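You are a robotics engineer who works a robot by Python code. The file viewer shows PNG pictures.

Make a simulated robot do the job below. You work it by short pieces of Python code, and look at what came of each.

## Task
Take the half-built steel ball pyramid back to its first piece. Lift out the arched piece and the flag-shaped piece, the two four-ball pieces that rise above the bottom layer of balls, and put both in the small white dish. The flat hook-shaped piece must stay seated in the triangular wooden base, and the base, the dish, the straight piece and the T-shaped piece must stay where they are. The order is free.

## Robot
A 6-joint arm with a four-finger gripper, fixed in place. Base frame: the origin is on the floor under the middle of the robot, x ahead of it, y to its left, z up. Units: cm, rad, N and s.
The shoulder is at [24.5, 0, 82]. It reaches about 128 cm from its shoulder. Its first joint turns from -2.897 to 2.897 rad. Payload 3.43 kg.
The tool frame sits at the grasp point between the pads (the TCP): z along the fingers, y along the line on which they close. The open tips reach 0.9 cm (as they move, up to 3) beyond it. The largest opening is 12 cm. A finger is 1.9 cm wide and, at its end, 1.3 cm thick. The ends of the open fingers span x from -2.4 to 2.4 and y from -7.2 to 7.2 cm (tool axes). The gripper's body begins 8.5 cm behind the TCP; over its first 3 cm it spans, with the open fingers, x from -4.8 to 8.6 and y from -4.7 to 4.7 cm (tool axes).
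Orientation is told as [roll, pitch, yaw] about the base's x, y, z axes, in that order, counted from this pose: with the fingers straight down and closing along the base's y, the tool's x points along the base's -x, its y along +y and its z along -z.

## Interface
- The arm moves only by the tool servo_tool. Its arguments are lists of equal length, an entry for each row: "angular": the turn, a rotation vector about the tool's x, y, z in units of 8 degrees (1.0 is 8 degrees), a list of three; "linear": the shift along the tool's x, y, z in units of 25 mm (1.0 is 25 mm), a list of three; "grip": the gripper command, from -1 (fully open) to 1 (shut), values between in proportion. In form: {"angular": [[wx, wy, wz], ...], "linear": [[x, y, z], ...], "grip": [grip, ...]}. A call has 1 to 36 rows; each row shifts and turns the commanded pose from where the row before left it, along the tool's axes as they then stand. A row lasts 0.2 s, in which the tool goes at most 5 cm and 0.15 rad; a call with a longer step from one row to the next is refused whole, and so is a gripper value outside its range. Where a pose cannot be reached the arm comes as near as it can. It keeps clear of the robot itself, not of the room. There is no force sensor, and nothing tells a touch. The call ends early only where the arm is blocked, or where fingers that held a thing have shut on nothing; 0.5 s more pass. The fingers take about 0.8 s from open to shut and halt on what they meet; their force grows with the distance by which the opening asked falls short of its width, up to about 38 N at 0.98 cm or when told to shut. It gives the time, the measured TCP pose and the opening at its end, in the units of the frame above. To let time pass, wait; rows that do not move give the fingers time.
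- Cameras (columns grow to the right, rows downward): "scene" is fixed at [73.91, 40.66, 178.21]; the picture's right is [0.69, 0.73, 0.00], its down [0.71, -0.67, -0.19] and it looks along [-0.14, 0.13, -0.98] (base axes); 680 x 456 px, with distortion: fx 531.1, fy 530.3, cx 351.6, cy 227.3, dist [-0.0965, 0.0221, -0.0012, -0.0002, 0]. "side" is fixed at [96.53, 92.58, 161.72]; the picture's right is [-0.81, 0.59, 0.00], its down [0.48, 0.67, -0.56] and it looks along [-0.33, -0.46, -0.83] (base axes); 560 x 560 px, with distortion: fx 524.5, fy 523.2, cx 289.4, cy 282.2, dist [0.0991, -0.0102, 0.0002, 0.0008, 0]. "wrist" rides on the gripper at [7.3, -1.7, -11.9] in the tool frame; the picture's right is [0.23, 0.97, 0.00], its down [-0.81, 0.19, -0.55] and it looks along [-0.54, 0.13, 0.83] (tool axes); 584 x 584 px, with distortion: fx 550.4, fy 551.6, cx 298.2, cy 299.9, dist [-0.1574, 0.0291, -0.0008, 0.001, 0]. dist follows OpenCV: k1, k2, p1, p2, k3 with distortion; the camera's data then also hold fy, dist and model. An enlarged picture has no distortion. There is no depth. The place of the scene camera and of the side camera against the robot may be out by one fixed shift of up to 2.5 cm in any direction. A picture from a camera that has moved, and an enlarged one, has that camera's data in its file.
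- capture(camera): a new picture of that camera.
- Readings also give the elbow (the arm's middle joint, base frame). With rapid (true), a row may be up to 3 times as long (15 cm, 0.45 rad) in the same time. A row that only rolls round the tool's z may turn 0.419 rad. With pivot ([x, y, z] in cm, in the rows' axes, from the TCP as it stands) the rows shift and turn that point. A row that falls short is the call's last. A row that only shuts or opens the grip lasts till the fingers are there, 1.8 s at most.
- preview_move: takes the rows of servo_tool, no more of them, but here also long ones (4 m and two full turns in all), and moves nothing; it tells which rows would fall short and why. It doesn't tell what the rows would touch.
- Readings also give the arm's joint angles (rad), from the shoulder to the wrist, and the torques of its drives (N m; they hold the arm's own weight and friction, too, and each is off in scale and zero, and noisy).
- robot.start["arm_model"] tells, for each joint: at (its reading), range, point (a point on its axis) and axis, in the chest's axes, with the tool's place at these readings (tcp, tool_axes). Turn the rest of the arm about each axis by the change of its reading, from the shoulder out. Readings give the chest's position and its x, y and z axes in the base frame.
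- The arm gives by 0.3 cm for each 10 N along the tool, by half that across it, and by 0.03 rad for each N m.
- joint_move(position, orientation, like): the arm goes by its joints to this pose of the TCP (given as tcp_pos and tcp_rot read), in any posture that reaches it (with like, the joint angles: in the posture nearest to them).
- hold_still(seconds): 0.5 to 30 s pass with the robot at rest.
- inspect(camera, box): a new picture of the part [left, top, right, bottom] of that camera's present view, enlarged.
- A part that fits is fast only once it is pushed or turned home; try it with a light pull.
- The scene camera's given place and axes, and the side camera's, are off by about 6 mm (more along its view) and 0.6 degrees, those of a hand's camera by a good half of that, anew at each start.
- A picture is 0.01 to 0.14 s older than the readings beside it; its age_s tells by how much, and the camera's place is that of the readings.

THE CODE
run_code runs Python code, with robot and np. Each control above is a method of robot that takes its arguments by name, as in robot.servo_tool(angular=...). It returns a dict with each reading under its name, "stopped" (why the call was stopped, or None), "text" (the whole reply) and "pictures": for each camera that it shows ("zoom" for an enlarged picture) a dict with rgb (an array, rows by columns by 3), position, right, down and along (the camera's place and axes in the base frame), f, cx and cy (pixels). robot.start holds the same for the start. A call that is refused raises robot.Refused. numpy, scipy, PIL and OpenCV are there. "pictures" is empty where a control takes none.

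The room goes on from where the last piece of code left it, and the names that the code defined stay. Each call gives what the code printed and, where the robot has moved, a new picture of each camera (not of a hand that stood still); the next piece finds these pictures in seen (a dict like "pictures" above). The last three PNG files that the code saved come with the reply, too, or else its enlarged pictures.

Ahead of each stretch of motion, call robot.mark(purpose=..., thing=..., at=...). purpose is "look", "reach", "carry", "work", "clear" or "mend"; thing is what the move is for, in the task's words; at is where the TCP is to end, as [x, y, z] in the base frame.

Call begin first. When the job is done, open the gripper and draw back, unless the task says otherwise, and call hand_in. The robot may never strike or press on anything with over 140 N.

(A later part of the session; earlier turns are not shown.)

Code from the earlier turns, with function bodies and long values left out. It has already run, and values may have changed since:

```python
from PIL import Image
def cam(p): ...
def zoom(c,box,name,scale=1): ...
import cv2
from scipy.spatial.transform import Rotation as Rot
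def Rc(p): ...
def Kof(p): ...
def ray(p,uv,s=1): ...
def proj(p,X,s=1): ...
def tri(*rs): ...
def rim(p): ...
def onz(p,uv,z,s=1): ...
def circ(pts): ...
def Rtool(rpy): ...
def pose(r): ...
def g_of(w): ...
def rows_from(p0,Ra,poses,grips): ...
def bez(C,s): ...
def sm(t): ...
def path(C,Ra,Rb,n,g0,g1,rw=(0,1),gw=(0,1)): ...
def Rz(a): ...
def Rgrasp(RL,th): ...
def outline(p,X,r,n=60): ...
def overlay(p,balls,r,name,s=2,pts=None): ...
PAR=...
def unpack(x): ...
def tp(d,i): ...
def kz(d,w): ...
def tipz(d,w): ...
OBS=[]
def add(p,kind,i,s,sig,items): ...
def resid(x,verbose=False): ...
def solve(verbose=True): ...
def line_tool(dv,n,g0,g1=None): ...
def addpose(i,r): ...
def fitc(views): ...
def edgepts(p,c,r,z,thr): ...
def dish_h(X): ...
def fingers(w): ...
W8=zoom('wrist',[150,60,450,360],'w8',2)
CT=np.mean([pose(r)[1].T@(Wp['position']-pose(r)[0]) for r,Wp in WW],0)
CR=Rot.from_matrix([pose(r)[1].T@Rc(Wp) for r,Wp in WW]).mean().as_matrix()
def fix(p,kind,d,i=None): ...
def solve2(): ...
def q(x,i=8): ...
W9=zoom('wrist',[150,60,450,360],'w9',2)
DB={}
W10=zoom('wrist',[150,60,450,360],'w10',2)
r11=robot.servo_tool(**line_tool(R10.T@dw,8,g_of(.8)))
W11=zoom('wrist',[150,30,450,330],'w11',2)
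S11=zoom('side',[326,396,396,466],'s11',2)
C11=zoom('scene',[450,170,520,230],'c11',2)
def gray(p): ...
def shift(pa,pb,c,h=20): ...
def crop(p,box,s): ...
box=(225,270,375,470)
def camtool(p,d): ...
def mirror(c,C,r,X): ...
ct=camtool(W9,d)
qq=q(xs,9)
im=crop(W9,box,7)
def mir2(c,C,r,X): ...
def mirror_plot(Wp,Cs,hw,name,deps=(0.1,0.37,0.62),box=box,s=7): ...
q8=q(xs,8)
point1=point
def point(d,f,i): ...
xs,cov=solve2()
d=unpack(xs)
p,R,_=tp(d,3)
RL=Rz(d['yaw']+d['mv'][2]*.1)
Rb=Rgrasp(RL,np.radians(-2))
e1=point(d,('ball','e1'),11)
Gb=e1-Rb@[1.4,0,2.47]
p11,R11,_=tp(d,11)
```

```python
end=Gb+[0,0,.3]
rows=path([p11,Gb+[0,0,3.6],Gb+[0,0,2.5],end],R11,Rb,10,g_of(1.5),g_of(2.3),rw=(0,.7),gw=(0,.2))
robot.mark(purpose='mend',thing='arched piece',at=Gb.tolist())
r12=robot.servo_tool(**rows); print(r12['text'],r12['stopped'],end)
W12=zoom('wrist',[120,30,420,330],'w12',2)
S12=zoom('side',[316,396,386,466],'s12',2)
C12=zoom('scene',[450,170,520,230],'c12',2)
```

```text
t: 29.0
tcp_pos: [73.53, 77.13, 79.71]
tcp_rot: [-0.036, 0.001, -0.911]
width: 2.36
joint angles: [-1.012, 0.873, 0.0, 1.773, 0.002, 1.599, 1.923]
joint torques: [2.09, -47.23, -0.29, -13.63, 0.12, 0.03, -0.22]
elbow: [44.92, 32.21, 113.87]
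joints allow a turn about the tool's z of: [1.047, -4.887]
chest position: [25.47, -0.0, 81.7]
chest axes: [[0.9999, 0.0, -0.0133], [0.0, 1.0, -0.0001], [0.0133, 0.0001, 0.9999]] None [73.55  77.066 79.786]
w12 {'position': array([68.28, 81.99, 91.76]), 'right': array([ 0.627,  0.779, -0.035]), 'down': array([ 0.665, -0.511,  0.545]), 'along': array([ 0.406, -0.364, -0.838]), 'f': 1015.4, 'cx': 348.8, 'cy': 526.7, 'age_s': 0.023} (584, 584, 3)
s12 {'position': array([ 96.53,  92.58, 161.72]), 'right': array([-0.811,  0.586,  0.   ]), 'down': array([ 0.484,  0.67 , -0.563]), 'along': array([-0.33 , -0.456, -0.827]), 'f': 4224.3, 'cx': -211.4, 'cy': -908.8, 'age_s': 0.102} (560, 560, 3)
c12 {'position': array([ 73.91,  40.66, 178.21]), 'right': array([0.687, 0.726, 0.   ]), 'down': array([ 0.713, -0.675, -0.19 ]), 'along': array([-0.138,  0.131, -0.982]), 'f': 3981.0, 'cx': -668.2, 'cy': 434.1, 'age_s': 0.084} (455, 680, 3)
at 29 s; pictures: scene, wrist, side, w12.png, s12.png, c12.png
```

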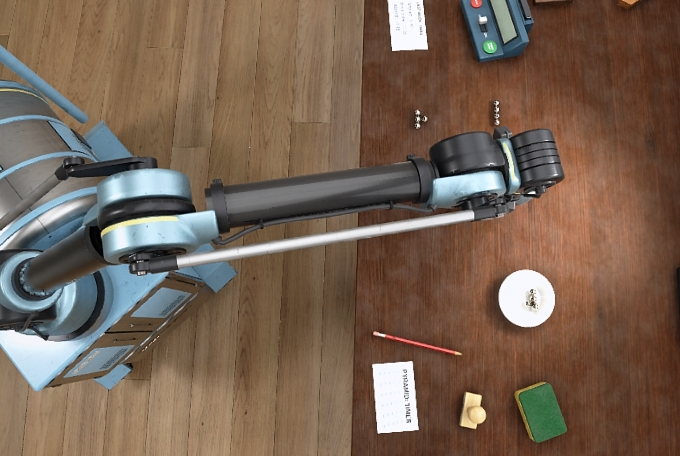

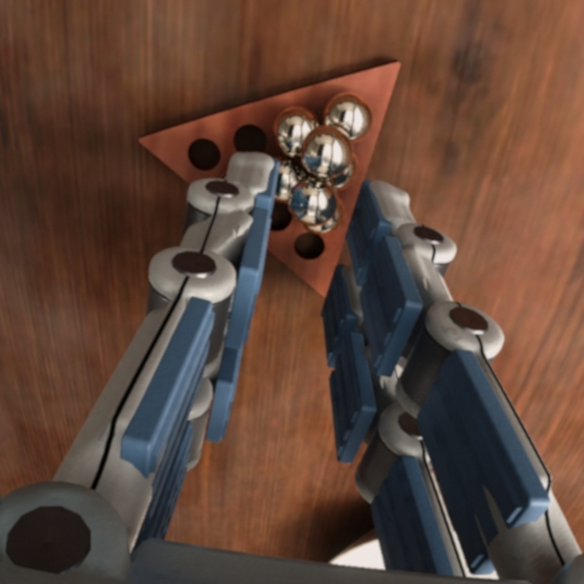

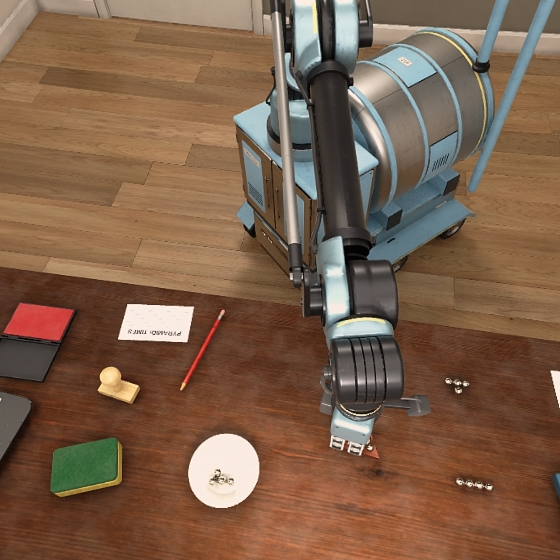

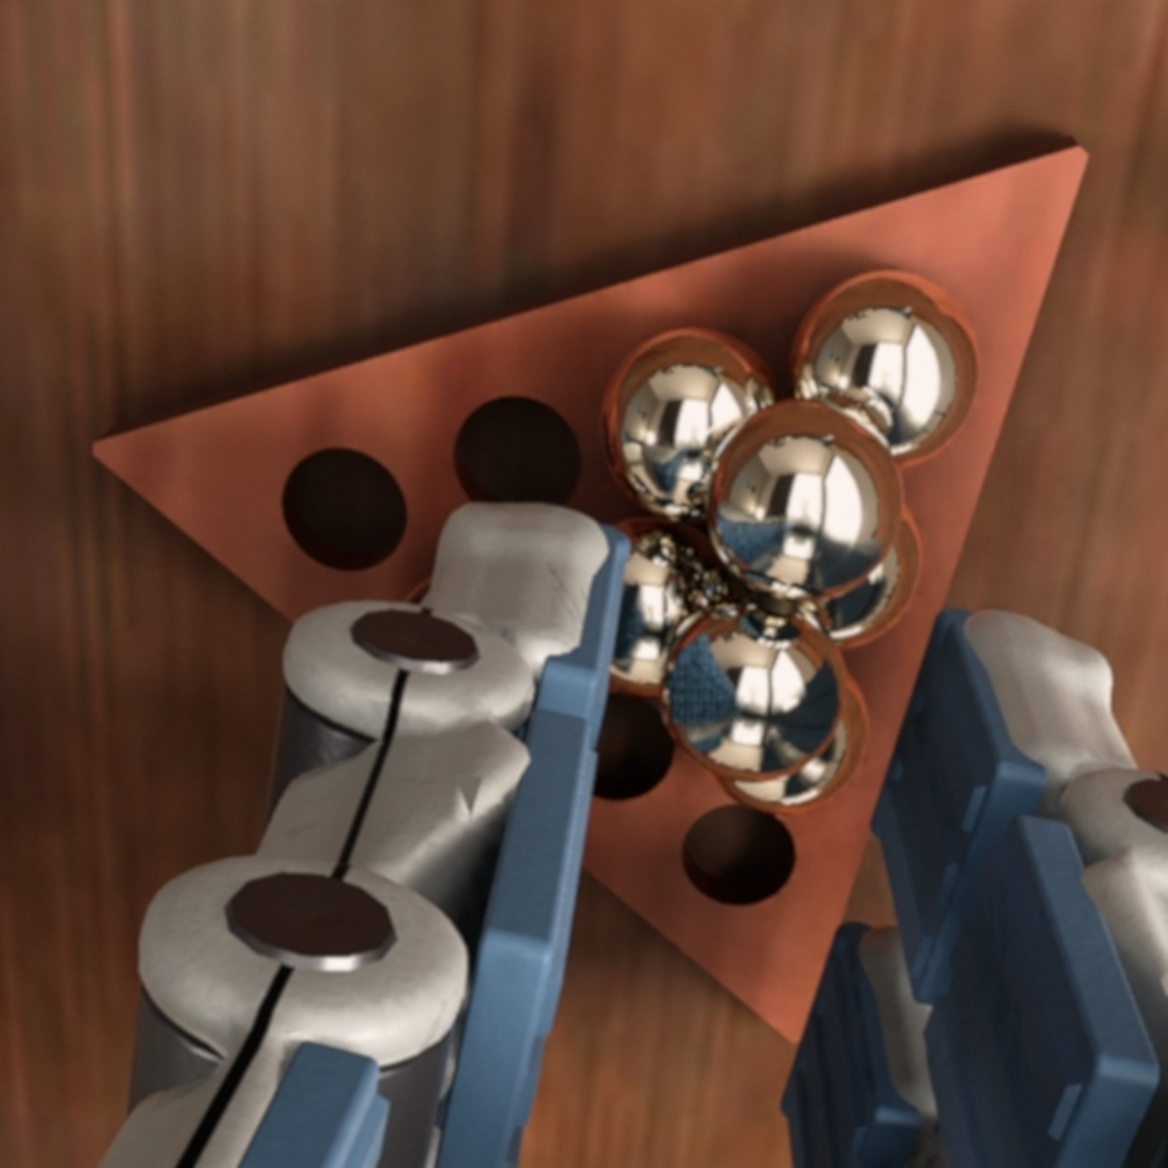

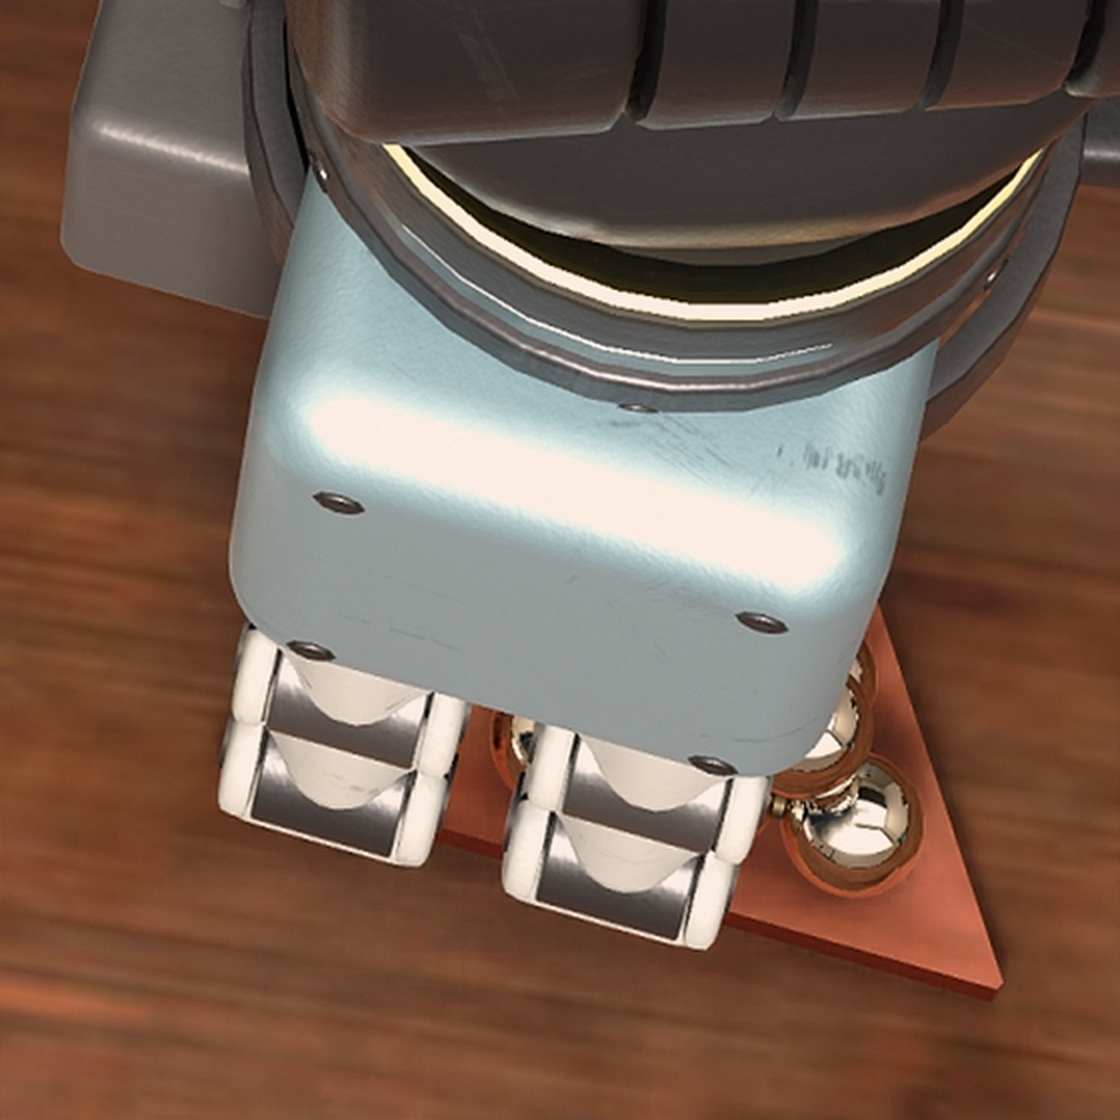

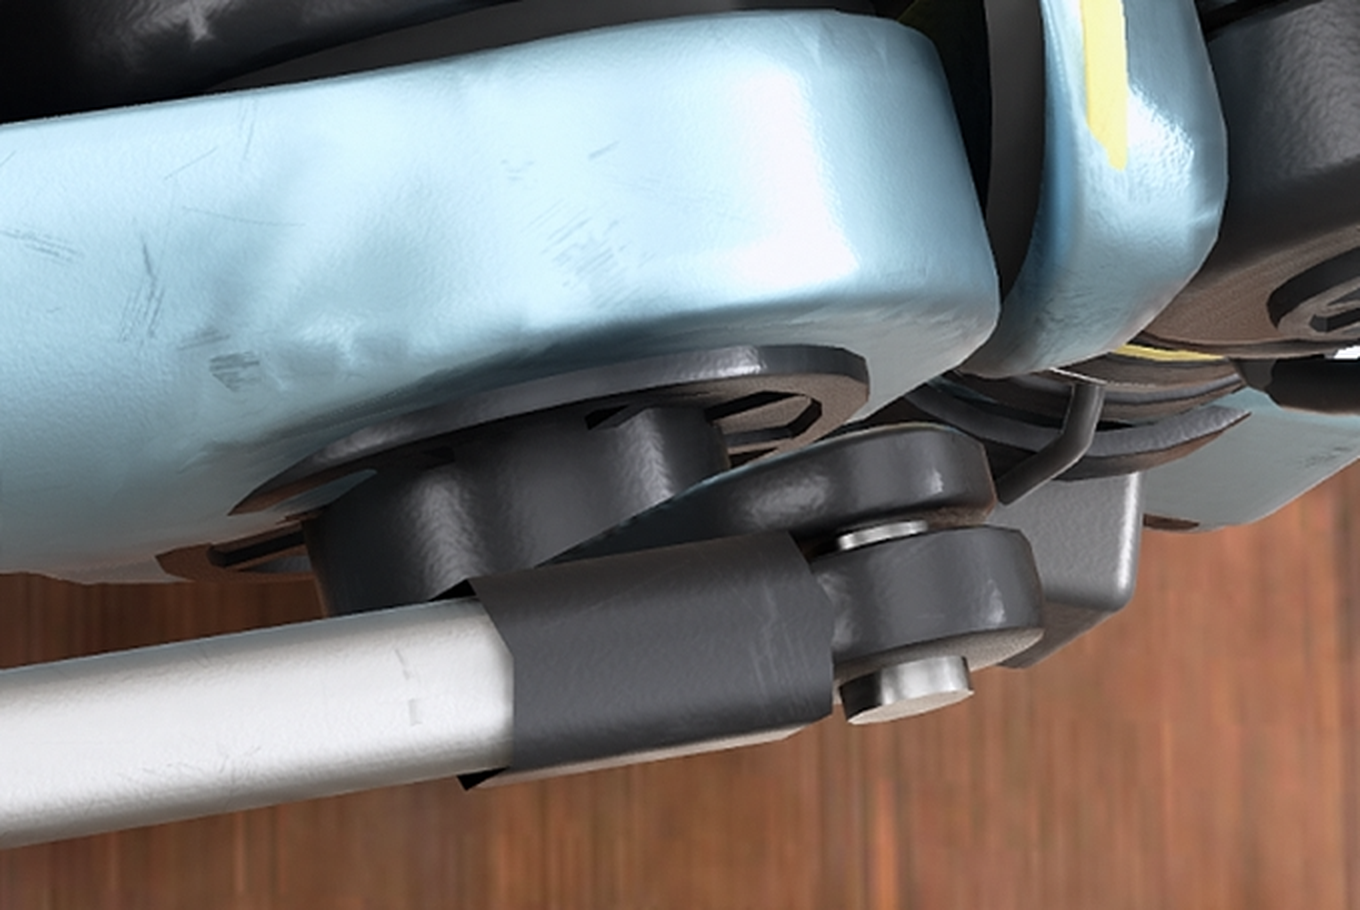

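```python
addpose(12,r12)
add(W12,'w',12,2,2,[(('hole','d0'),(344.5,509)),(('hole','a0'),(738.5,855)),(('cor','d0'),(94,449)),(('cor','a3'),(1085,151)),(('ball','a3'),(885,368)),(('ball','e2'),(807,499)),(('ball','e1'),(754,692))])
add(S12,'s',12,2,2,[(('scr',-1),(311,650)),(('scr',1),(714,765))])
xs,cov=solve2(); d=unpack(xs); print(q(xs,12), np.round(resid(xs)[:sum(2*len(o[5]) for o in OBS)][-18:],1))
p,R,_=tp(d,12)
for k in('a1','a2','b1','c0'): print(k,R.T@(point(d,('ball',k),12)-p))
print(tipz(d,2.36),tipz(d,1.27),p)
q12=q(xs,12)
mir2_=mir2; mir2=mirror
mirror_plot(W12,(q12[:3],q12[3:6]),1.2,'mir',deps=(-q12[6]-.25,-q12[6],-q12[6]+.25),box=(320,195,470,395))
```

```text
[ 1.426 -0.022  2.766  2.925 -0.018  2.768 -0.136] [-0.3  0.2  0.8  0.7 -0.1 -0.5  0.1 -0.9  0.4  0.7 -0.7  1.3 -0.2 -0.9  0.3  0.1 -0.1 -0.2]
a1 [0.674 0.453 3.971]
a2 [2.172 0.457 3.974]
b1 [ 1.426 -0.842  4.02 ]
c0 [ 0.68  -2.141  4.067]
2.907293909516137 2.816500412350355 [73.585 77.082 79.763]
at 29 s; pictures: mir.png
```

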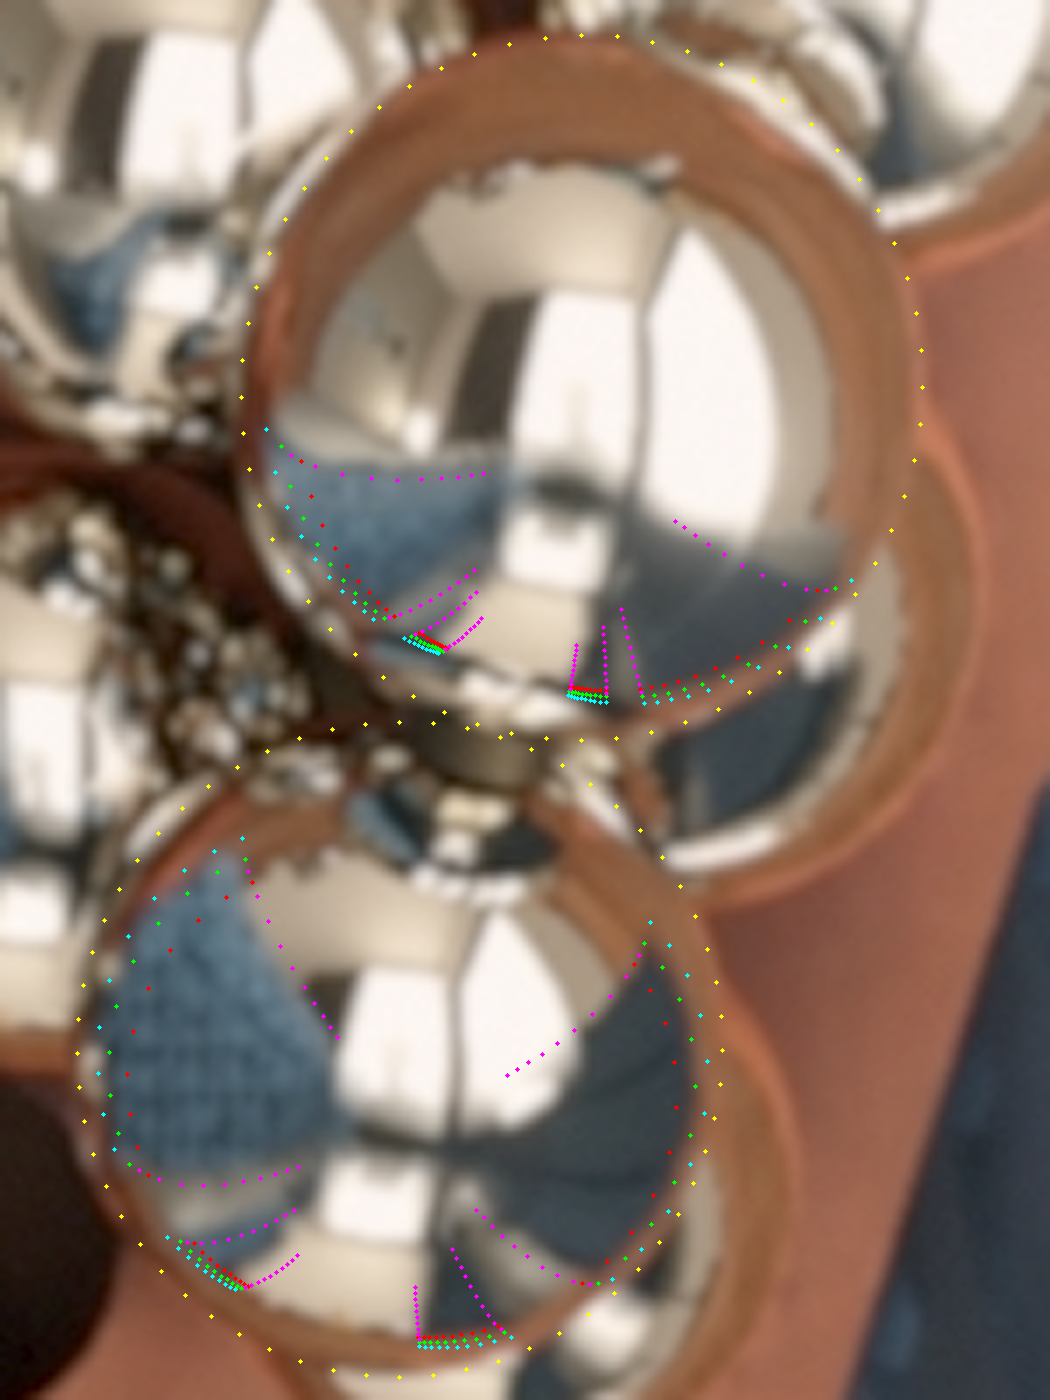

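```python
robot.mark(purpose='mend',thing='arched piece',at=(p-[0,0,.3]).tolist())
ws=[1.8,1.8,1.8,1.3,0.75,0.75]
lin=[[0,-.01/2.5,.15/2.5]]*2+[[0,0,0]]*4
r13=robot.servo_tool(angular=[[0,0,0]]*6,linear=lin,grip=[g_of(w) for w in ws]); print(r13['text'],r13['stopped'])
W13=zoom('wrist',[120,30,420,330],'w13',2)
S13=zoom('side',[316,396,386,466],'s13',2)
```

```text
t: 30.3
tcp_pos: [73.39, 77.0, 79.57]
tcp_rot: [-0.039, 0.001, -0.912]
width: 1.43
joint angles: [-1.014, 0.873, 0.0, 1.78, 0.003, 1.599, 1.925]
joint torques: [2.05, -47.38, -0.65, -13.51, 0.17, -0.09, -0.21]
elbow: [44.92, 32.21, 113.87]
joints allow a turn about the tool's z of: [1.047, -4.887]
chest position: [25.47, -0.0, 81.7]
chest axes: [[0.9999, 0.0, -0.0134], [0.0, 1.0, -0.0001], [0.0134, 0.0001, 0.9999]] None
w13 {'position': array([67.94, 81.91, 91.36]), 'right': array([ 0.627,  0.778, -0.038]), 'down': array([ 0.666, -0.51 ,  0.543]), 'along': array([ 0.404, -0.366, -0.839]), 'f': 1015.4, 'cx': 348.8, 'cy': 526.7, 'age_s': 0.028} (584, 584, 3)
s13 {'position': array([ 96.53,  92.58, 161.72]), 'right': array([-0.811,  0.586,  0.   ]), 'down': array([ 0.484,  0.67 , -0.563]), 'along': array([-0.33 , -0.456, -0.827]), 'f': 4224.3, 'cx': -211.4, 'cy': -908.8, 'age_s': 0.074} (560, 560, 3)
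at 30 s; pictures: scene, wrist, side, w13.png, s13.png
```

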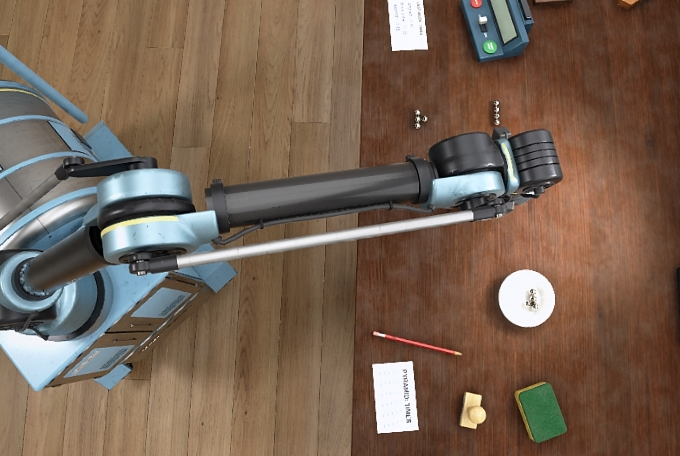

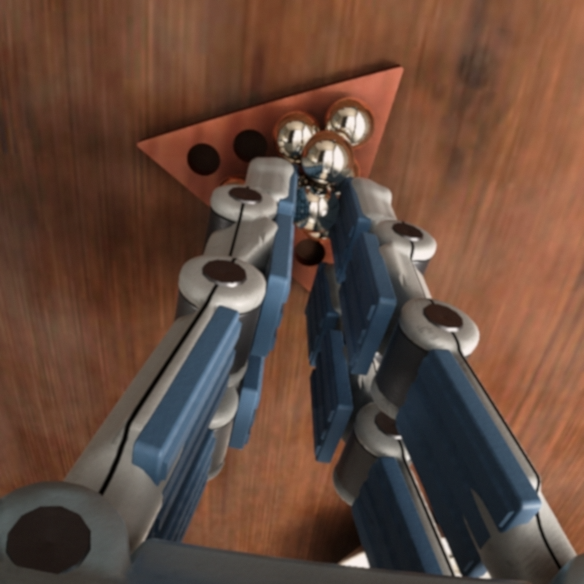

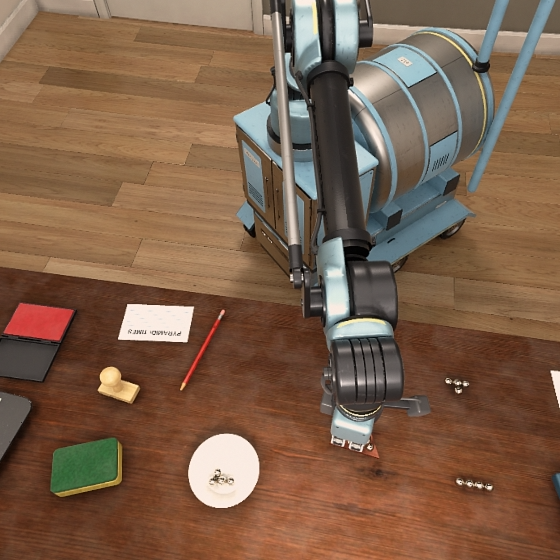

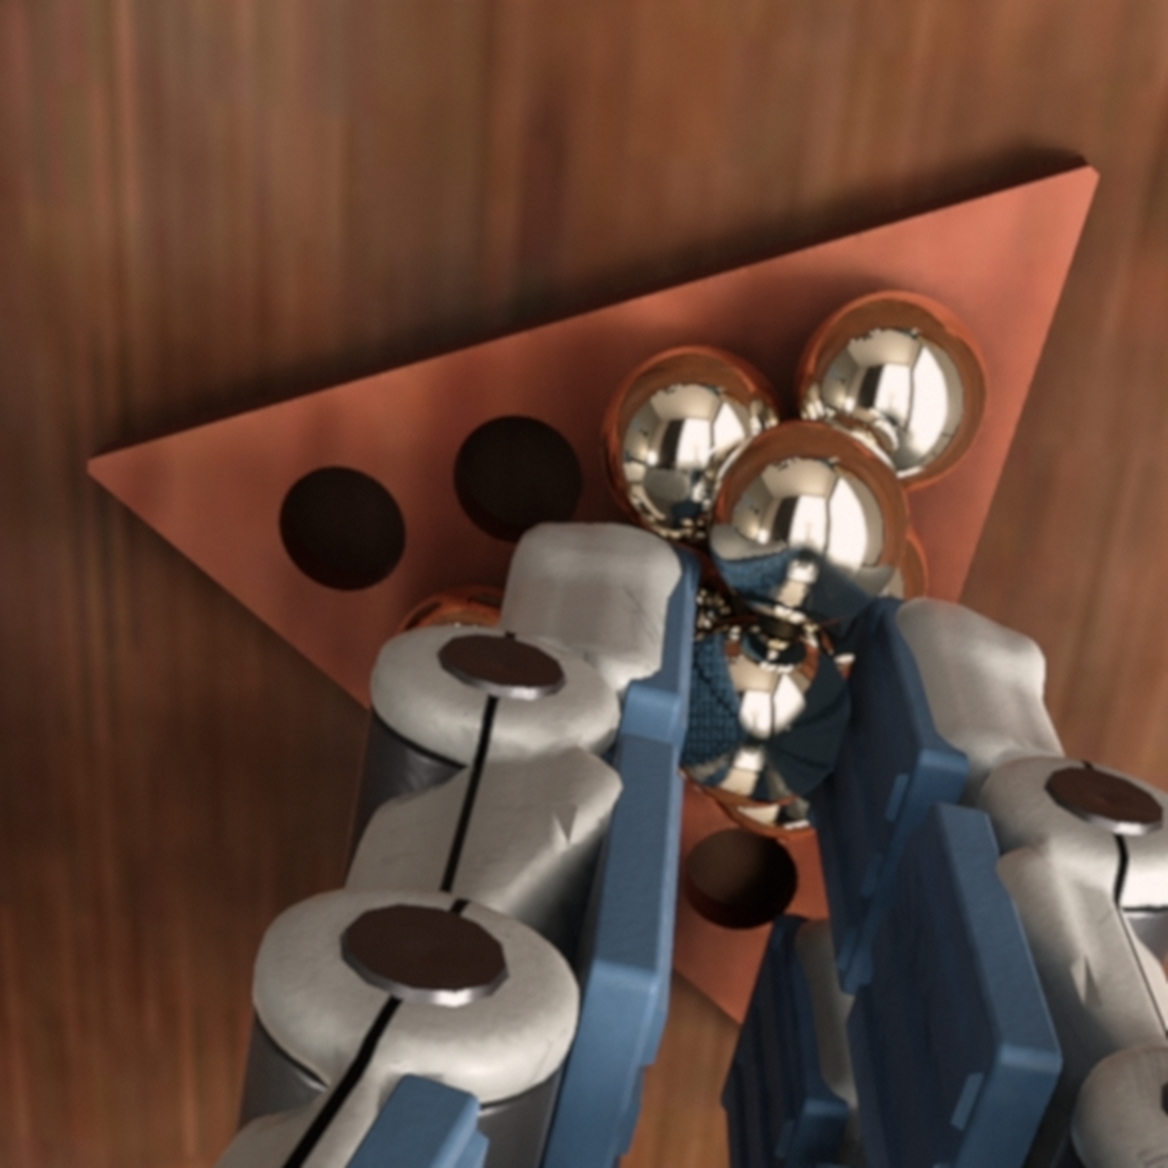

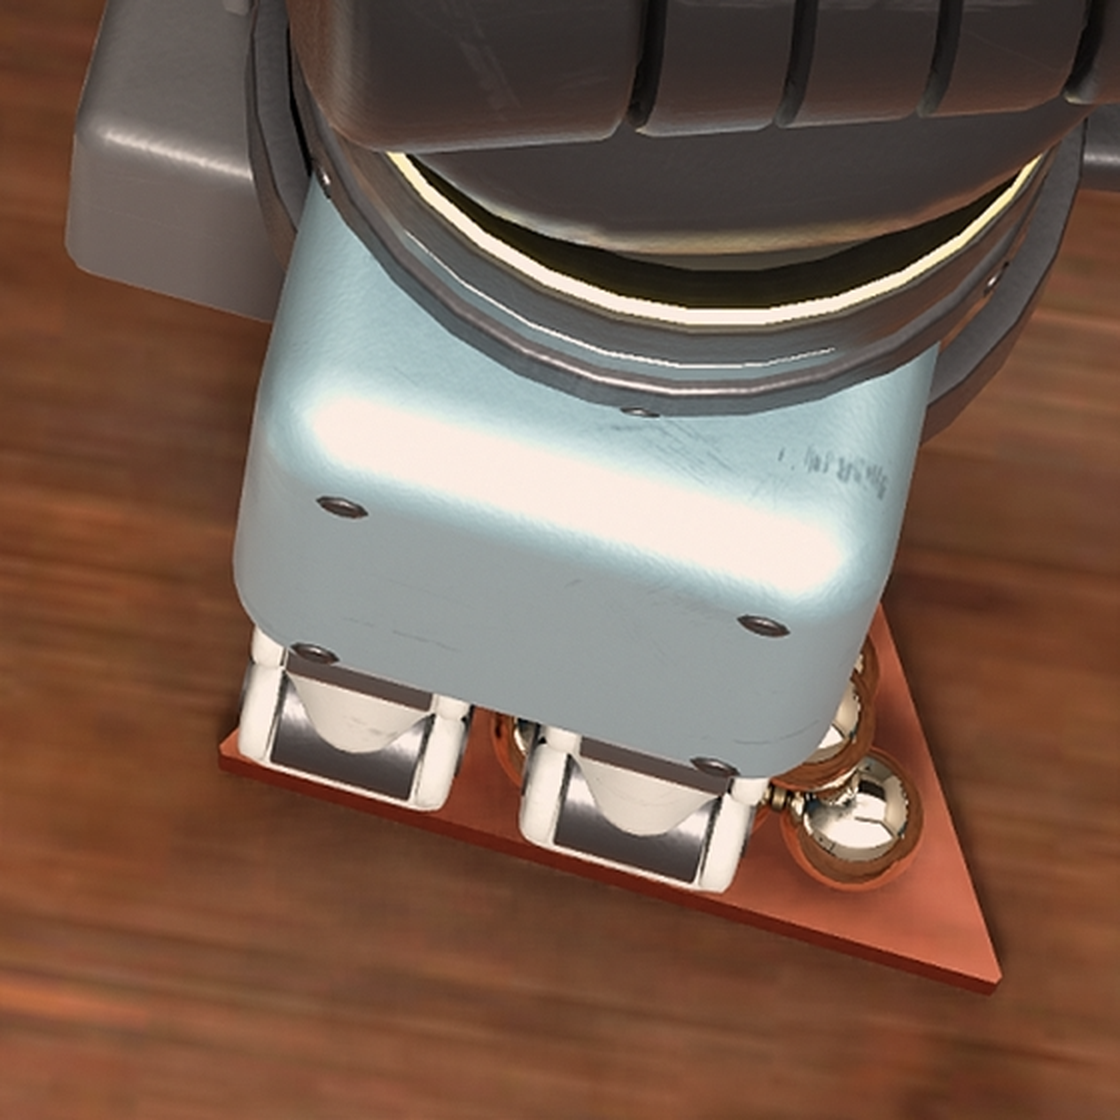

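```python
p13,R13=pose(r13); dw=np.array([0,0,.5])
robot.mark(purpose='carry',thing='arched piece',at=(p13+dw).tolist())
r14=robot.servo_tool(**line_tool(R13.T@dw,4,g_of(.75))); print(r14['text'],r14['stopped'])
W14=zoom('wrist',[120,30,420,330],'w14',2)
S14=zoom('side',[316,396,386,466],'s14',2)
for n,c,h in[('e2',(812,500),28),('b2',(690,430),28),('a3',(895,375),28),('hole',(342,528),40)]: print(n,shift(W13,W14,c,h))
```

```text
t: 31.6
tcp_pos: [73.57, 77.04, 80.0]
tcp_rot: [-0.039, 0.001, -0.912]
width: 1.43
joint angles: [-1.012, 0.871, 0.0, 1.77, 0.005, 1.599, 1.923]
joint torques: [2.48, -47.92, -1.25, -13.23, 0.1, -0.01, -0.14]
elbow: [44.71, 32.34, 113.95]
joints allow a turn about the tool's z of: [1.047, -4.887]
chest position: [25.47, -0.0, 81.7]
chest axes: [[0.9999, 0.0, -0.0133], [0.0, 1.0, -0.0001], [0.0133, 0.0001, 0.9999]] None
w14 {'position': array([68.14, 81.92, 91.96]), 'right': array([ 0.627,  0.778, -0.037]), 'down': array([ 0.667, -0.511,  0.542]), 'along': array([ 0.403, -0.365, -0.839]), 'f': 1015.4, 'cx': 348.8, 'cy': 526.7, 'age_s': 0.05} (584, 584, 3)
s14 {'position': array([ 96.53,  92.58, 161.72]), 'right': array([-0.811,  0.586,  0.   ]), 'down': array([ 0.484,  0.67 , -0.563]), 'along': array([-0.33 , -0.456, -0.827]), 'f': 4224.3, 'cx': -211.4, 'cy': -908.8, 'age_s': 0.062} (560, 560, 3)
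e2 (array([-0.06, -0.27]), 0.998)
b2 (array([-0.04, -0.14]), 0.998)
a3 (array([-10.47, -25.05]), 0.968)
hole (array([  3.83, -26.5 ]), 0.995)
at 32 s; pictures: scene, wrist, side, w14.png, s14.png
```

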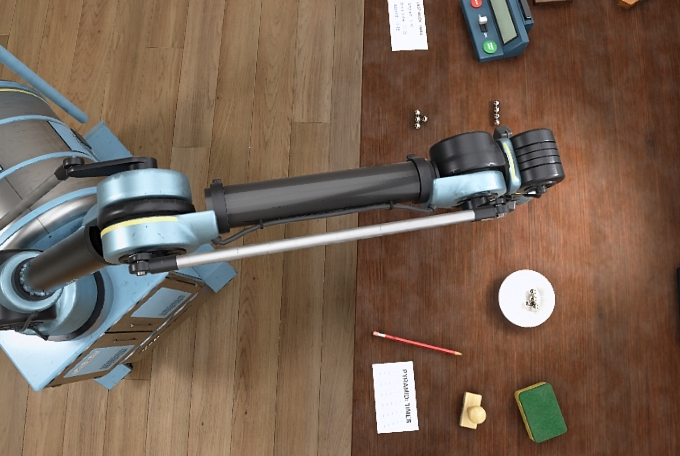

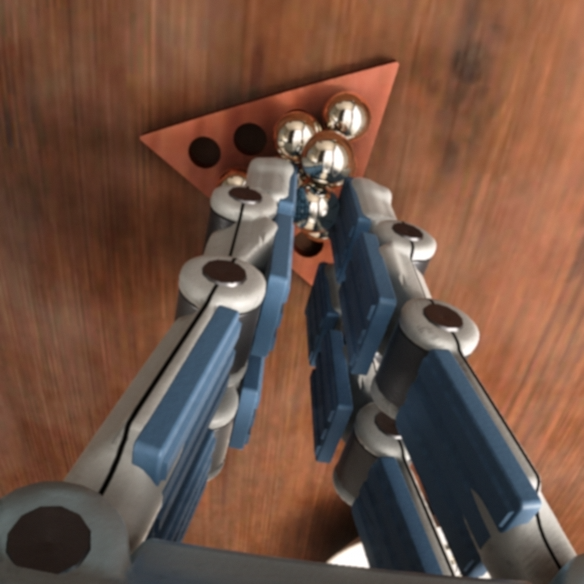

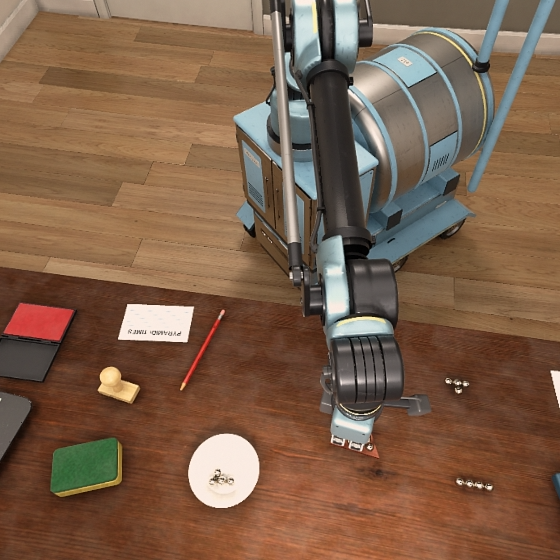

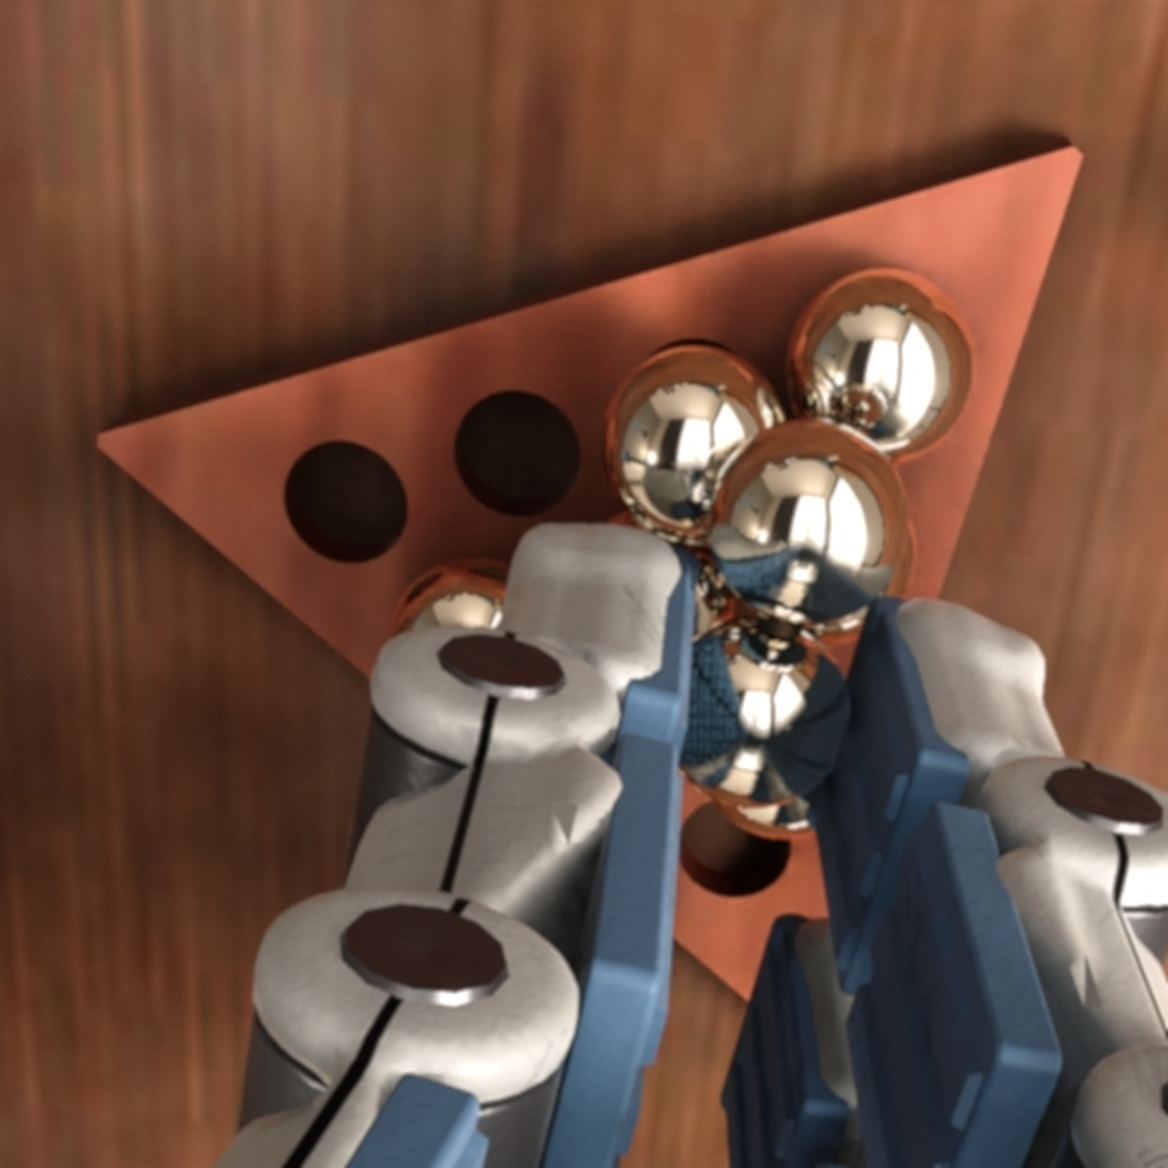

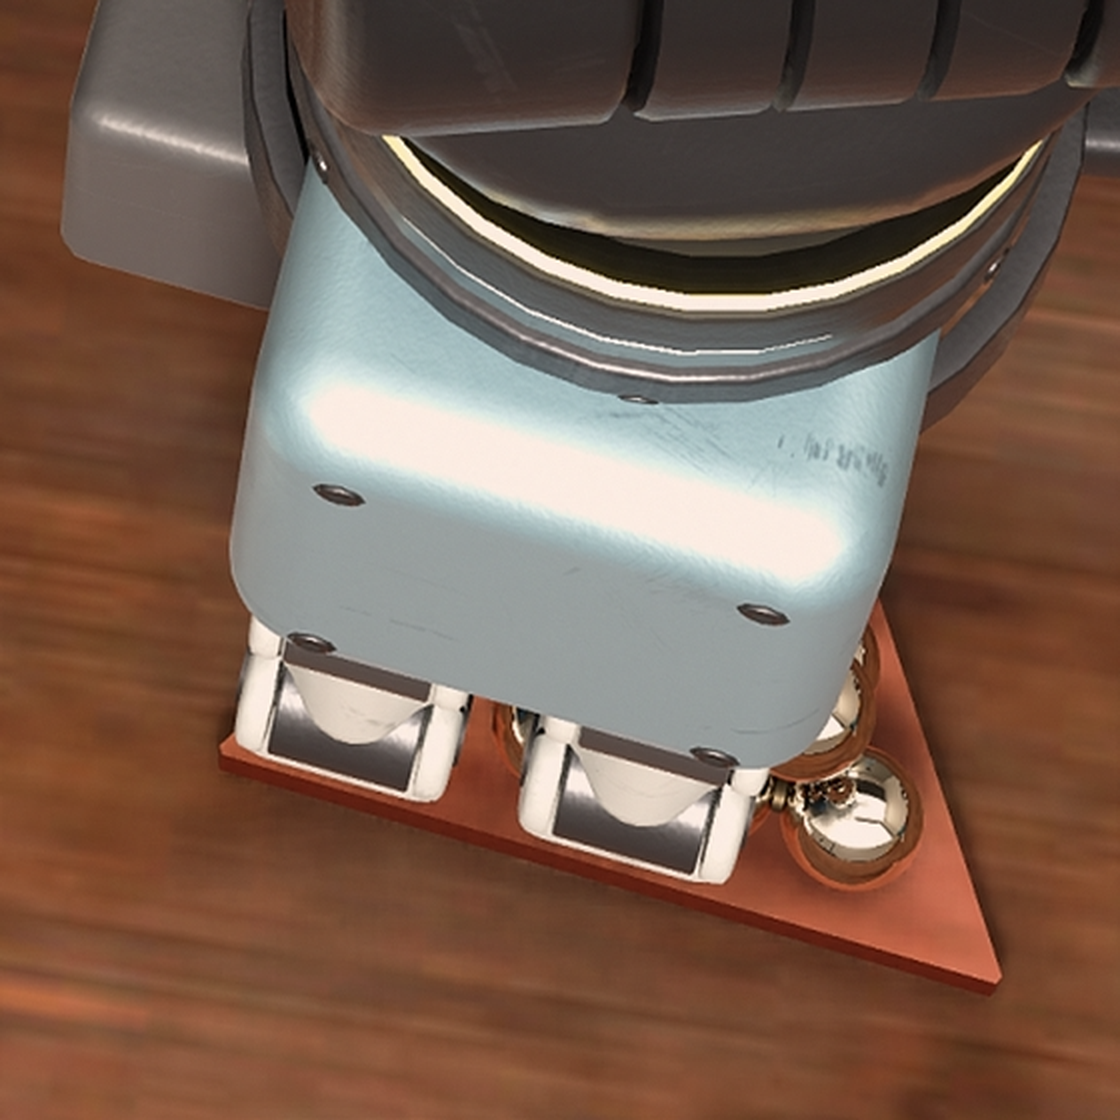

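```python
DC=np.array([92.31,69.73]);ZF=75.70;ZR=77.35
p,R,_=tp(d,12)
AR={k:R.T@(point(d,('ball',k),12)-p)+[-.03,.02,-.3] for k in('a1','e1','e2','b2')}; ARa=np.array(list(AR.values()))
FB=np.array(list(DB.values()))
def dish_dist(X):
    r=np.linalg.norm(X[:,:2]-DC,axis=1);Q=np.c_[r,X[:,2]];best=np.full(len(X),9.)
    pl=np.array([[0,ZF],[3.15,ZF],[5.1,ZR],[5.42,ZR]])
    for a_,b_ in zip(pl[:-1],pl[1:]):
        t=np.clip((Q-a_)@(b_-a_)/((b_-a_)@(b_-a_)),0,1); best=np.minimum(best,np.linalg.norm(Q-a_-np.outer(t,b_-a_),axis=1))
    return np.where((X[:,2]<np.interp(r,pl[:,0],pl[:,1]))&(r<5.42),-best,best)
FP=np.array([[x,s*y,3.08] for x in np.r_[np.linspace(.4,2.42,6),-np.linspace(.4,2.42,6)] for s in(-1,1) for y in np.linspace(.63,1.0+1.3,5)])
p14,R14=pose(r14)
def place(x):
    psi,phi,cx,cy=x
    Rm=Rz(psi)@R14; ax=Rm@(AR['b2']-AR['a1']);ax/=np.linalg.norm(ax)
    Rt=Rot.from_rotvec(ax*phi).as_matrix()@Rm; mid=(AR['a1']+AR['b2'])/2; c=np.r_[DC+[cx,cy],ZF+.7]
    Pt=c-Rt@mid; Bs=Pt+ARa@Rt.T; F=Pt+FP@Rt.T
    Bf=c+(ARa-mid)@(Rot.from_rotvec(ax*np.radians(58.5)).as_matrix()@Rm).T
    dd=lambda X:np.linalg.norm(X[:,None]-FB,axis=2).min()
    return Pt,Rt,np.array([dish_dist(F).min(),dd(F)-.7,dd(Bs)-1.4,dd(Bf)-1.4,2.95-np.linalg.norm(Bf[:,:2]-DC,axis=1).max()])
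from scipy.optimize import differential_evolution
SOL={}
for psi in range(-45,181,15):
    t=differential_evolution(lambda y:-(place(np.r_[np.radians(psi),y])[2]+[0,0,0,.15,.15]).min(),[(-.1,.6),(-3,3),(-3,3)],seed=1,tol=1e-3,maxiter=60,polish=False)
    SOL[psi]=np.r_[np.radians(psi),t.x]; print(psi,t.x,place(SOL[psi])[2])
```

```text
-45 [ 0.436 -2.185  0.089] [ 0.123  0.123  0.366 -0.021 -0.027]
-30 [ 0.448 -2.175 -0.536] [ 0.093  0.093  0.835  0.498 -0.057]
-15 [ 0.474 -2.011 -1.215] [ 0.028  0.028  1.207  0.805 -0.122]
0 [-0.1   -1.796  0.38 ] [-0.018 -0.021  0.252  0.048 -0.171]
15 [-0.099 -1.749 -0.105] [-0.023 -0.023  0.103  0.103 -0.086]
30 [ 0.065 -1.323 -1.448] [-0.003 -0.003  0.019  0.019 -0.122]
45 [-0.005 -1.429 -0.661] [ 0.435 -0.116 -0.116 -0.116  0.079]
60 [ 0.027 -1.428 -0.098] [ 0.514 -0.063 -0.03  -0.03  -0.082]
75 [-0.1  -1.18 -1.49] [ 0.225 -0.099  0.035  0.035 -0.248]
90 [ 0.326 -1.388 -0.433] [-0.02  -0.02   0.151  0.151 -0.17 ]
105 [ 0.261 -1.176 -0.569] [ 0.119  0.119  0.262  0.262 -0.031]
120 [ 0.278 -0.728 -0.957] [0.243 0.243 0.515 0.515 0.093]
135 [ 0.237 -0.174 -1.124] [0.365 0.365 0.365 0.365 0.215]
150 [ 0.274  0.098 -1.142] [0.349 0.35  0.349 0.349 0.199]
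165 [ 0.291  0.414 -1.169] [0.319 0.306 0.256 0.256 0.106]
180 [ 0.141  0.717 -1.131] [ 0.436  0.153  0.148  0.148 -0.002]
at 32 s; pictures: none, as the robot has not moved
```

```python
def place2(x):
    psi,phi,cx,cy,chi=x
    Rm=Rz(psi)@R14; ax=Rm@(AR['b2']-AR['a1']);ax/=np.linalg.norm(ax); ay=np.cross([0,0,1],ax)
    Rt=Rot.from_rotvec(ay*chi).as_matrix()@Rot.from_rotvec(ax*phi).as_matrix()@Rm; mid=(AR['a1']+AR['b2'])/2; c=np.r_[DC+[cx,cy],ZF+.7]
    Pt=c-Rt@mid+[0,0,.5]
    for _ in range(4): Pt[2]-=dish_dist(Pt+ARa@Rt.T).min()-.7
    Bs=Pt+ARa@Rt.T; F=Pt+FP@Rt.T
    Bf=c+(ARa-mid)@(Rot.from_rotvec(ax*np.radians(58.5)).as_matrix()@Rm).T
    dd=lambda X:np.linalg.norm(X[:,None]-FB,axis=2).min()
    return Pt,Rt,np.array([dish_dist(F).min(),dd(F)-.7,dd(Bs)-1.4,dd(Bf)-1.4,3.2-np.linalg.norm(Bf[:,:2]-DC,axis=1).max()]),dish_dist(Bs)-.7
for psi in range(-40,41,10):
    t=differential_evolution(lambda y:-(place2(np.r_[np.radians(psi),y])[2]+[0,0,0,.15,.25]).min(),[(-.1,.55),(-3,3),(-3,3),(0,.2)],seed=1,tol=1e-3,maxiter=70,polish=False)
    SOL[psi]=np.r_[np.radians(psi),t.x]; print(psi,t.x,*place2(SOL[psi])[2:])
```

```text
-40 [ 0.146 -2.275 -0.285  0.2  ] [0.447 0.447 1.102 0.298 0.197] [0.592 1.607 1.242 0.   ]
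-30 [ 0.128 -2.104 -0.294  0.2  ] [0.462 0.462 1.17  0.324 0.212] [0.578 1.595 1.243 0.   ]
-20 [ 0.113 -1.997 -0.466  0.2  ] [0.466 0.466 0.995 0.519 0.216] [0.573 1.594 1.252 0.   ]
-10 [ 0.111 -1.888 -0.813  0.2  ] [0.463 0.463 0.867 0.727 0.214] [0.575 1.595 1.255 0.   ]
0 [ 0.106 -1.729 -1.071  0.2  ] [0.464 0.464 0.693 0.583 0.215] [0.574 1.595 1.259 0.   ]
10 [ 0.111 -1.529 -1.272  0.199] [0.482 0.482 0.486 0.368 0.232] [0.558 1.579 1.239 0.   ]
20 [ 0.116 -1.166 -1.764  0.2  ] [0.452 0.452 0.452 0.324 0.202] [0.586 1.605 1.261 0.   ]
30 [-0.015 -1.795 -0.089  0.185] [0.723 0.551 0.366 0.208 0.108] [0.626 1.67  1.031 0.   ]
40 [ 0.127 -0.211 -2.346  0.185] [0.436 0.431 0.352 0.202 0.102] [0.635 1.67  1.337 0.   ]
at 32 s; pictures: none, as the robot has not moved
```

```python
Pt,Rt,cl,gap=place2([0,0.11,-1.70,-1.05,0.17]); print(Pt,cl,gap)
end=Pt+[0,0,.4]
Cs=[p14,p14+[0,0,4],p14+[0,0,5],end+[0,0,4.5],end+[0,0,3],end]
HK=np.array([point(d,('ball',k),12) for k in('c0','b1','a2','a3')]); rv=Rot.from_matrix(R14.T@Rt).as_rotvec();L_=[]
for t in np.linspace(0,1,41):
    Rm=R14@Rot.from_rotvec(rv*sm((t-.25)/.5)).as_matrix(); X=bez(Cs,sm(t))+ARa@Rm.T
    L_.append((np.linalg.norm(X[:,None]-HK,axis=2).min()-1.4,dish_dist(X).min()-.7))
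print(np.round(np.min(L_,1),2))
rows=path(Cs,R14,Rt,22,g_of(.75),g_of(.75),rw=(.25,.75))
pv=robot.preview_move(**rows)['text'];print(pv); assert 'every row' in pv and np.min(L_)>.15
robot.mark(purpose='carry',thing='arched piece',at=Pt.tolist())
r15=robot.servo_tool(**rows); print(r15['text'],r15['stopped'],end)
W15=zoom('wrist',[110,0,520,410],'w15',2)
S15=zoom('side',[178,424,270,516],'s15',2)
S15p=zoom('side',[330,408,386,464],'s15p',1.5)
```

```text
[91.495 68.099 80.62 ] [0.493 0.333 0.627 0.547 0.247] [0.476 1.528 1.226 0.001]
[0.14 0.15 0.19 0.27 0.39 0.56 0.76 1.   1.24 1.5  1.76 2.02 2.31 2.65 3.1  3.69 4.44 5.36 6.43 6.43 5.24 4.15 3.28 2.74 2.55 2.19 1.81 1.59 1.51
 1.51 1.49 1.4  1.27 1.11 0.94 0.77 0.62 0.49 0.39 0.33 0.31]
every row is in reach
Traceback (most recent call last):
  File "code36", line 11, in <module>
    pv=robot.preview_move(**rows)['text'];print(pv); assert 'every row' in pv and np.min(L_)>.15
                                                            ^^^^^^^^^^^^^^^^^^^^^^^^^^^^^^^^^^^^
AssertionError
at 32 s; pictures: scene, wrist, side
```

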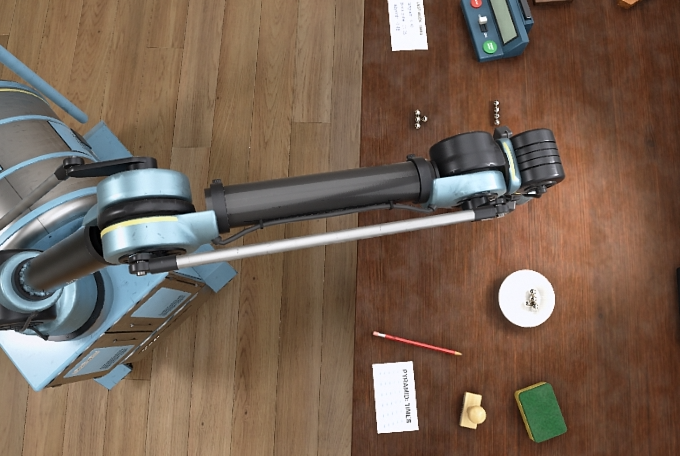

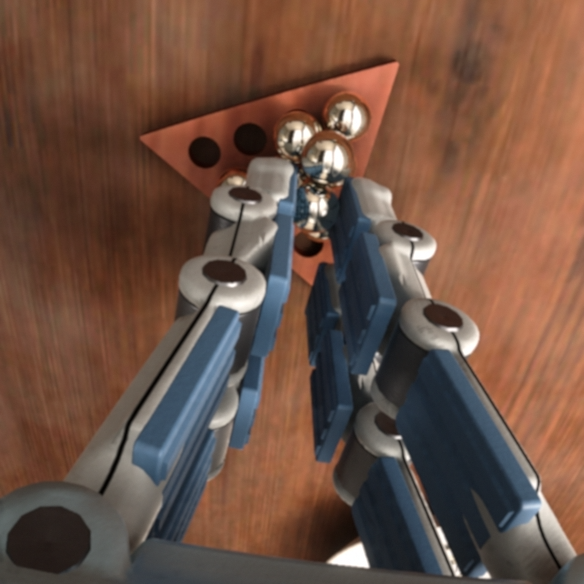

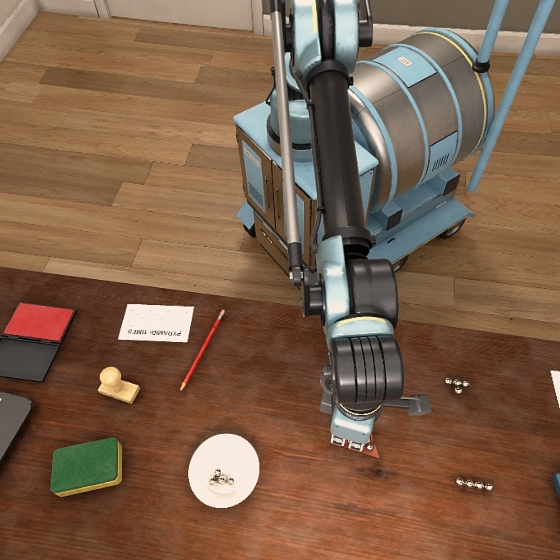

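```python
robot.mark(purpose='carry',thing='arched piece',at=Pt.tolist())
r15=robot.servo_tool(**rows); print(r15['text'],r15['stopped'],end)
W15=zoom('wrist',[110,0,520,410],'w15',2)
S15=zoom('side',[178,424,270,516],'s15',2)
S15p=zoom('side',[330,408,386,464],'s15p',1.5)
```

```text
t: 36.3
tcp_pos: [91.39, 67.94, 81.01]
tcp_rot: [-0.041, -0.201, -0.918]
width: 1.43
joint angles: [-0.853, 1.009, 0.0, 1.627, -0.199, 1.644, 1.77]
joint torques: [1.92, -51.68, -0.6, -14.38, -0.23, 0.0, -0.17]
elbow: [52.24, 31.49, 108.59]
joints allow a turn about the tool's z of: [1.222, -4.712]
chest position: [25.48, 0.01, 81.7]
chest axes: [[0.9999, 0.0, -0.0134], [0.0, 1.0, -0.0001], [0.0134, 0.0001, 0.9999]] None [91.495 68.099 81.02 ]
w15 {'position': array([84.64, 74.78, 91.21]), 'right': array([ 0.639,  0.764, -0.086]), 'down': array([ 0.588, -0.413,  0.695]), 'along': array([ 0.496, -0.495, -0.714]), 'f': 728.4, 'cx': 267.4, 'cy': 430.4, 'age_s': 0.051} (584, 584, 3)
s15 {'position': array([ 96.53,  92.58, 161.72]), 'right': array([-0.811,  0.586,  0.   ]), 'down': array([ 0.484,  0.67 , -0.563]), 'along': array([-0.33 , -0.456, -0.827]), 'f': 3224.2, 'cx': 677.6, 'cy': -859.1, 'age_s': 0.096} (560, 560, 3)
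s15p {'position': array([ 96.53,  92.58, 161.72]), 'right': array([-0.811,  0.586,  0.   ]), 'down': array([ 0.484,  0.67 , -0.563]), 'along': array([-0.33 , -0.456, -0.827]), 'f': 5281.9, 'cx': -403.7, 'cy': -1255.9, 'age_s': 0.096} (560, 560, 3)
at 36 s; pictures: scene, wrist, side, w15.png, s15.png, s15p.png
```

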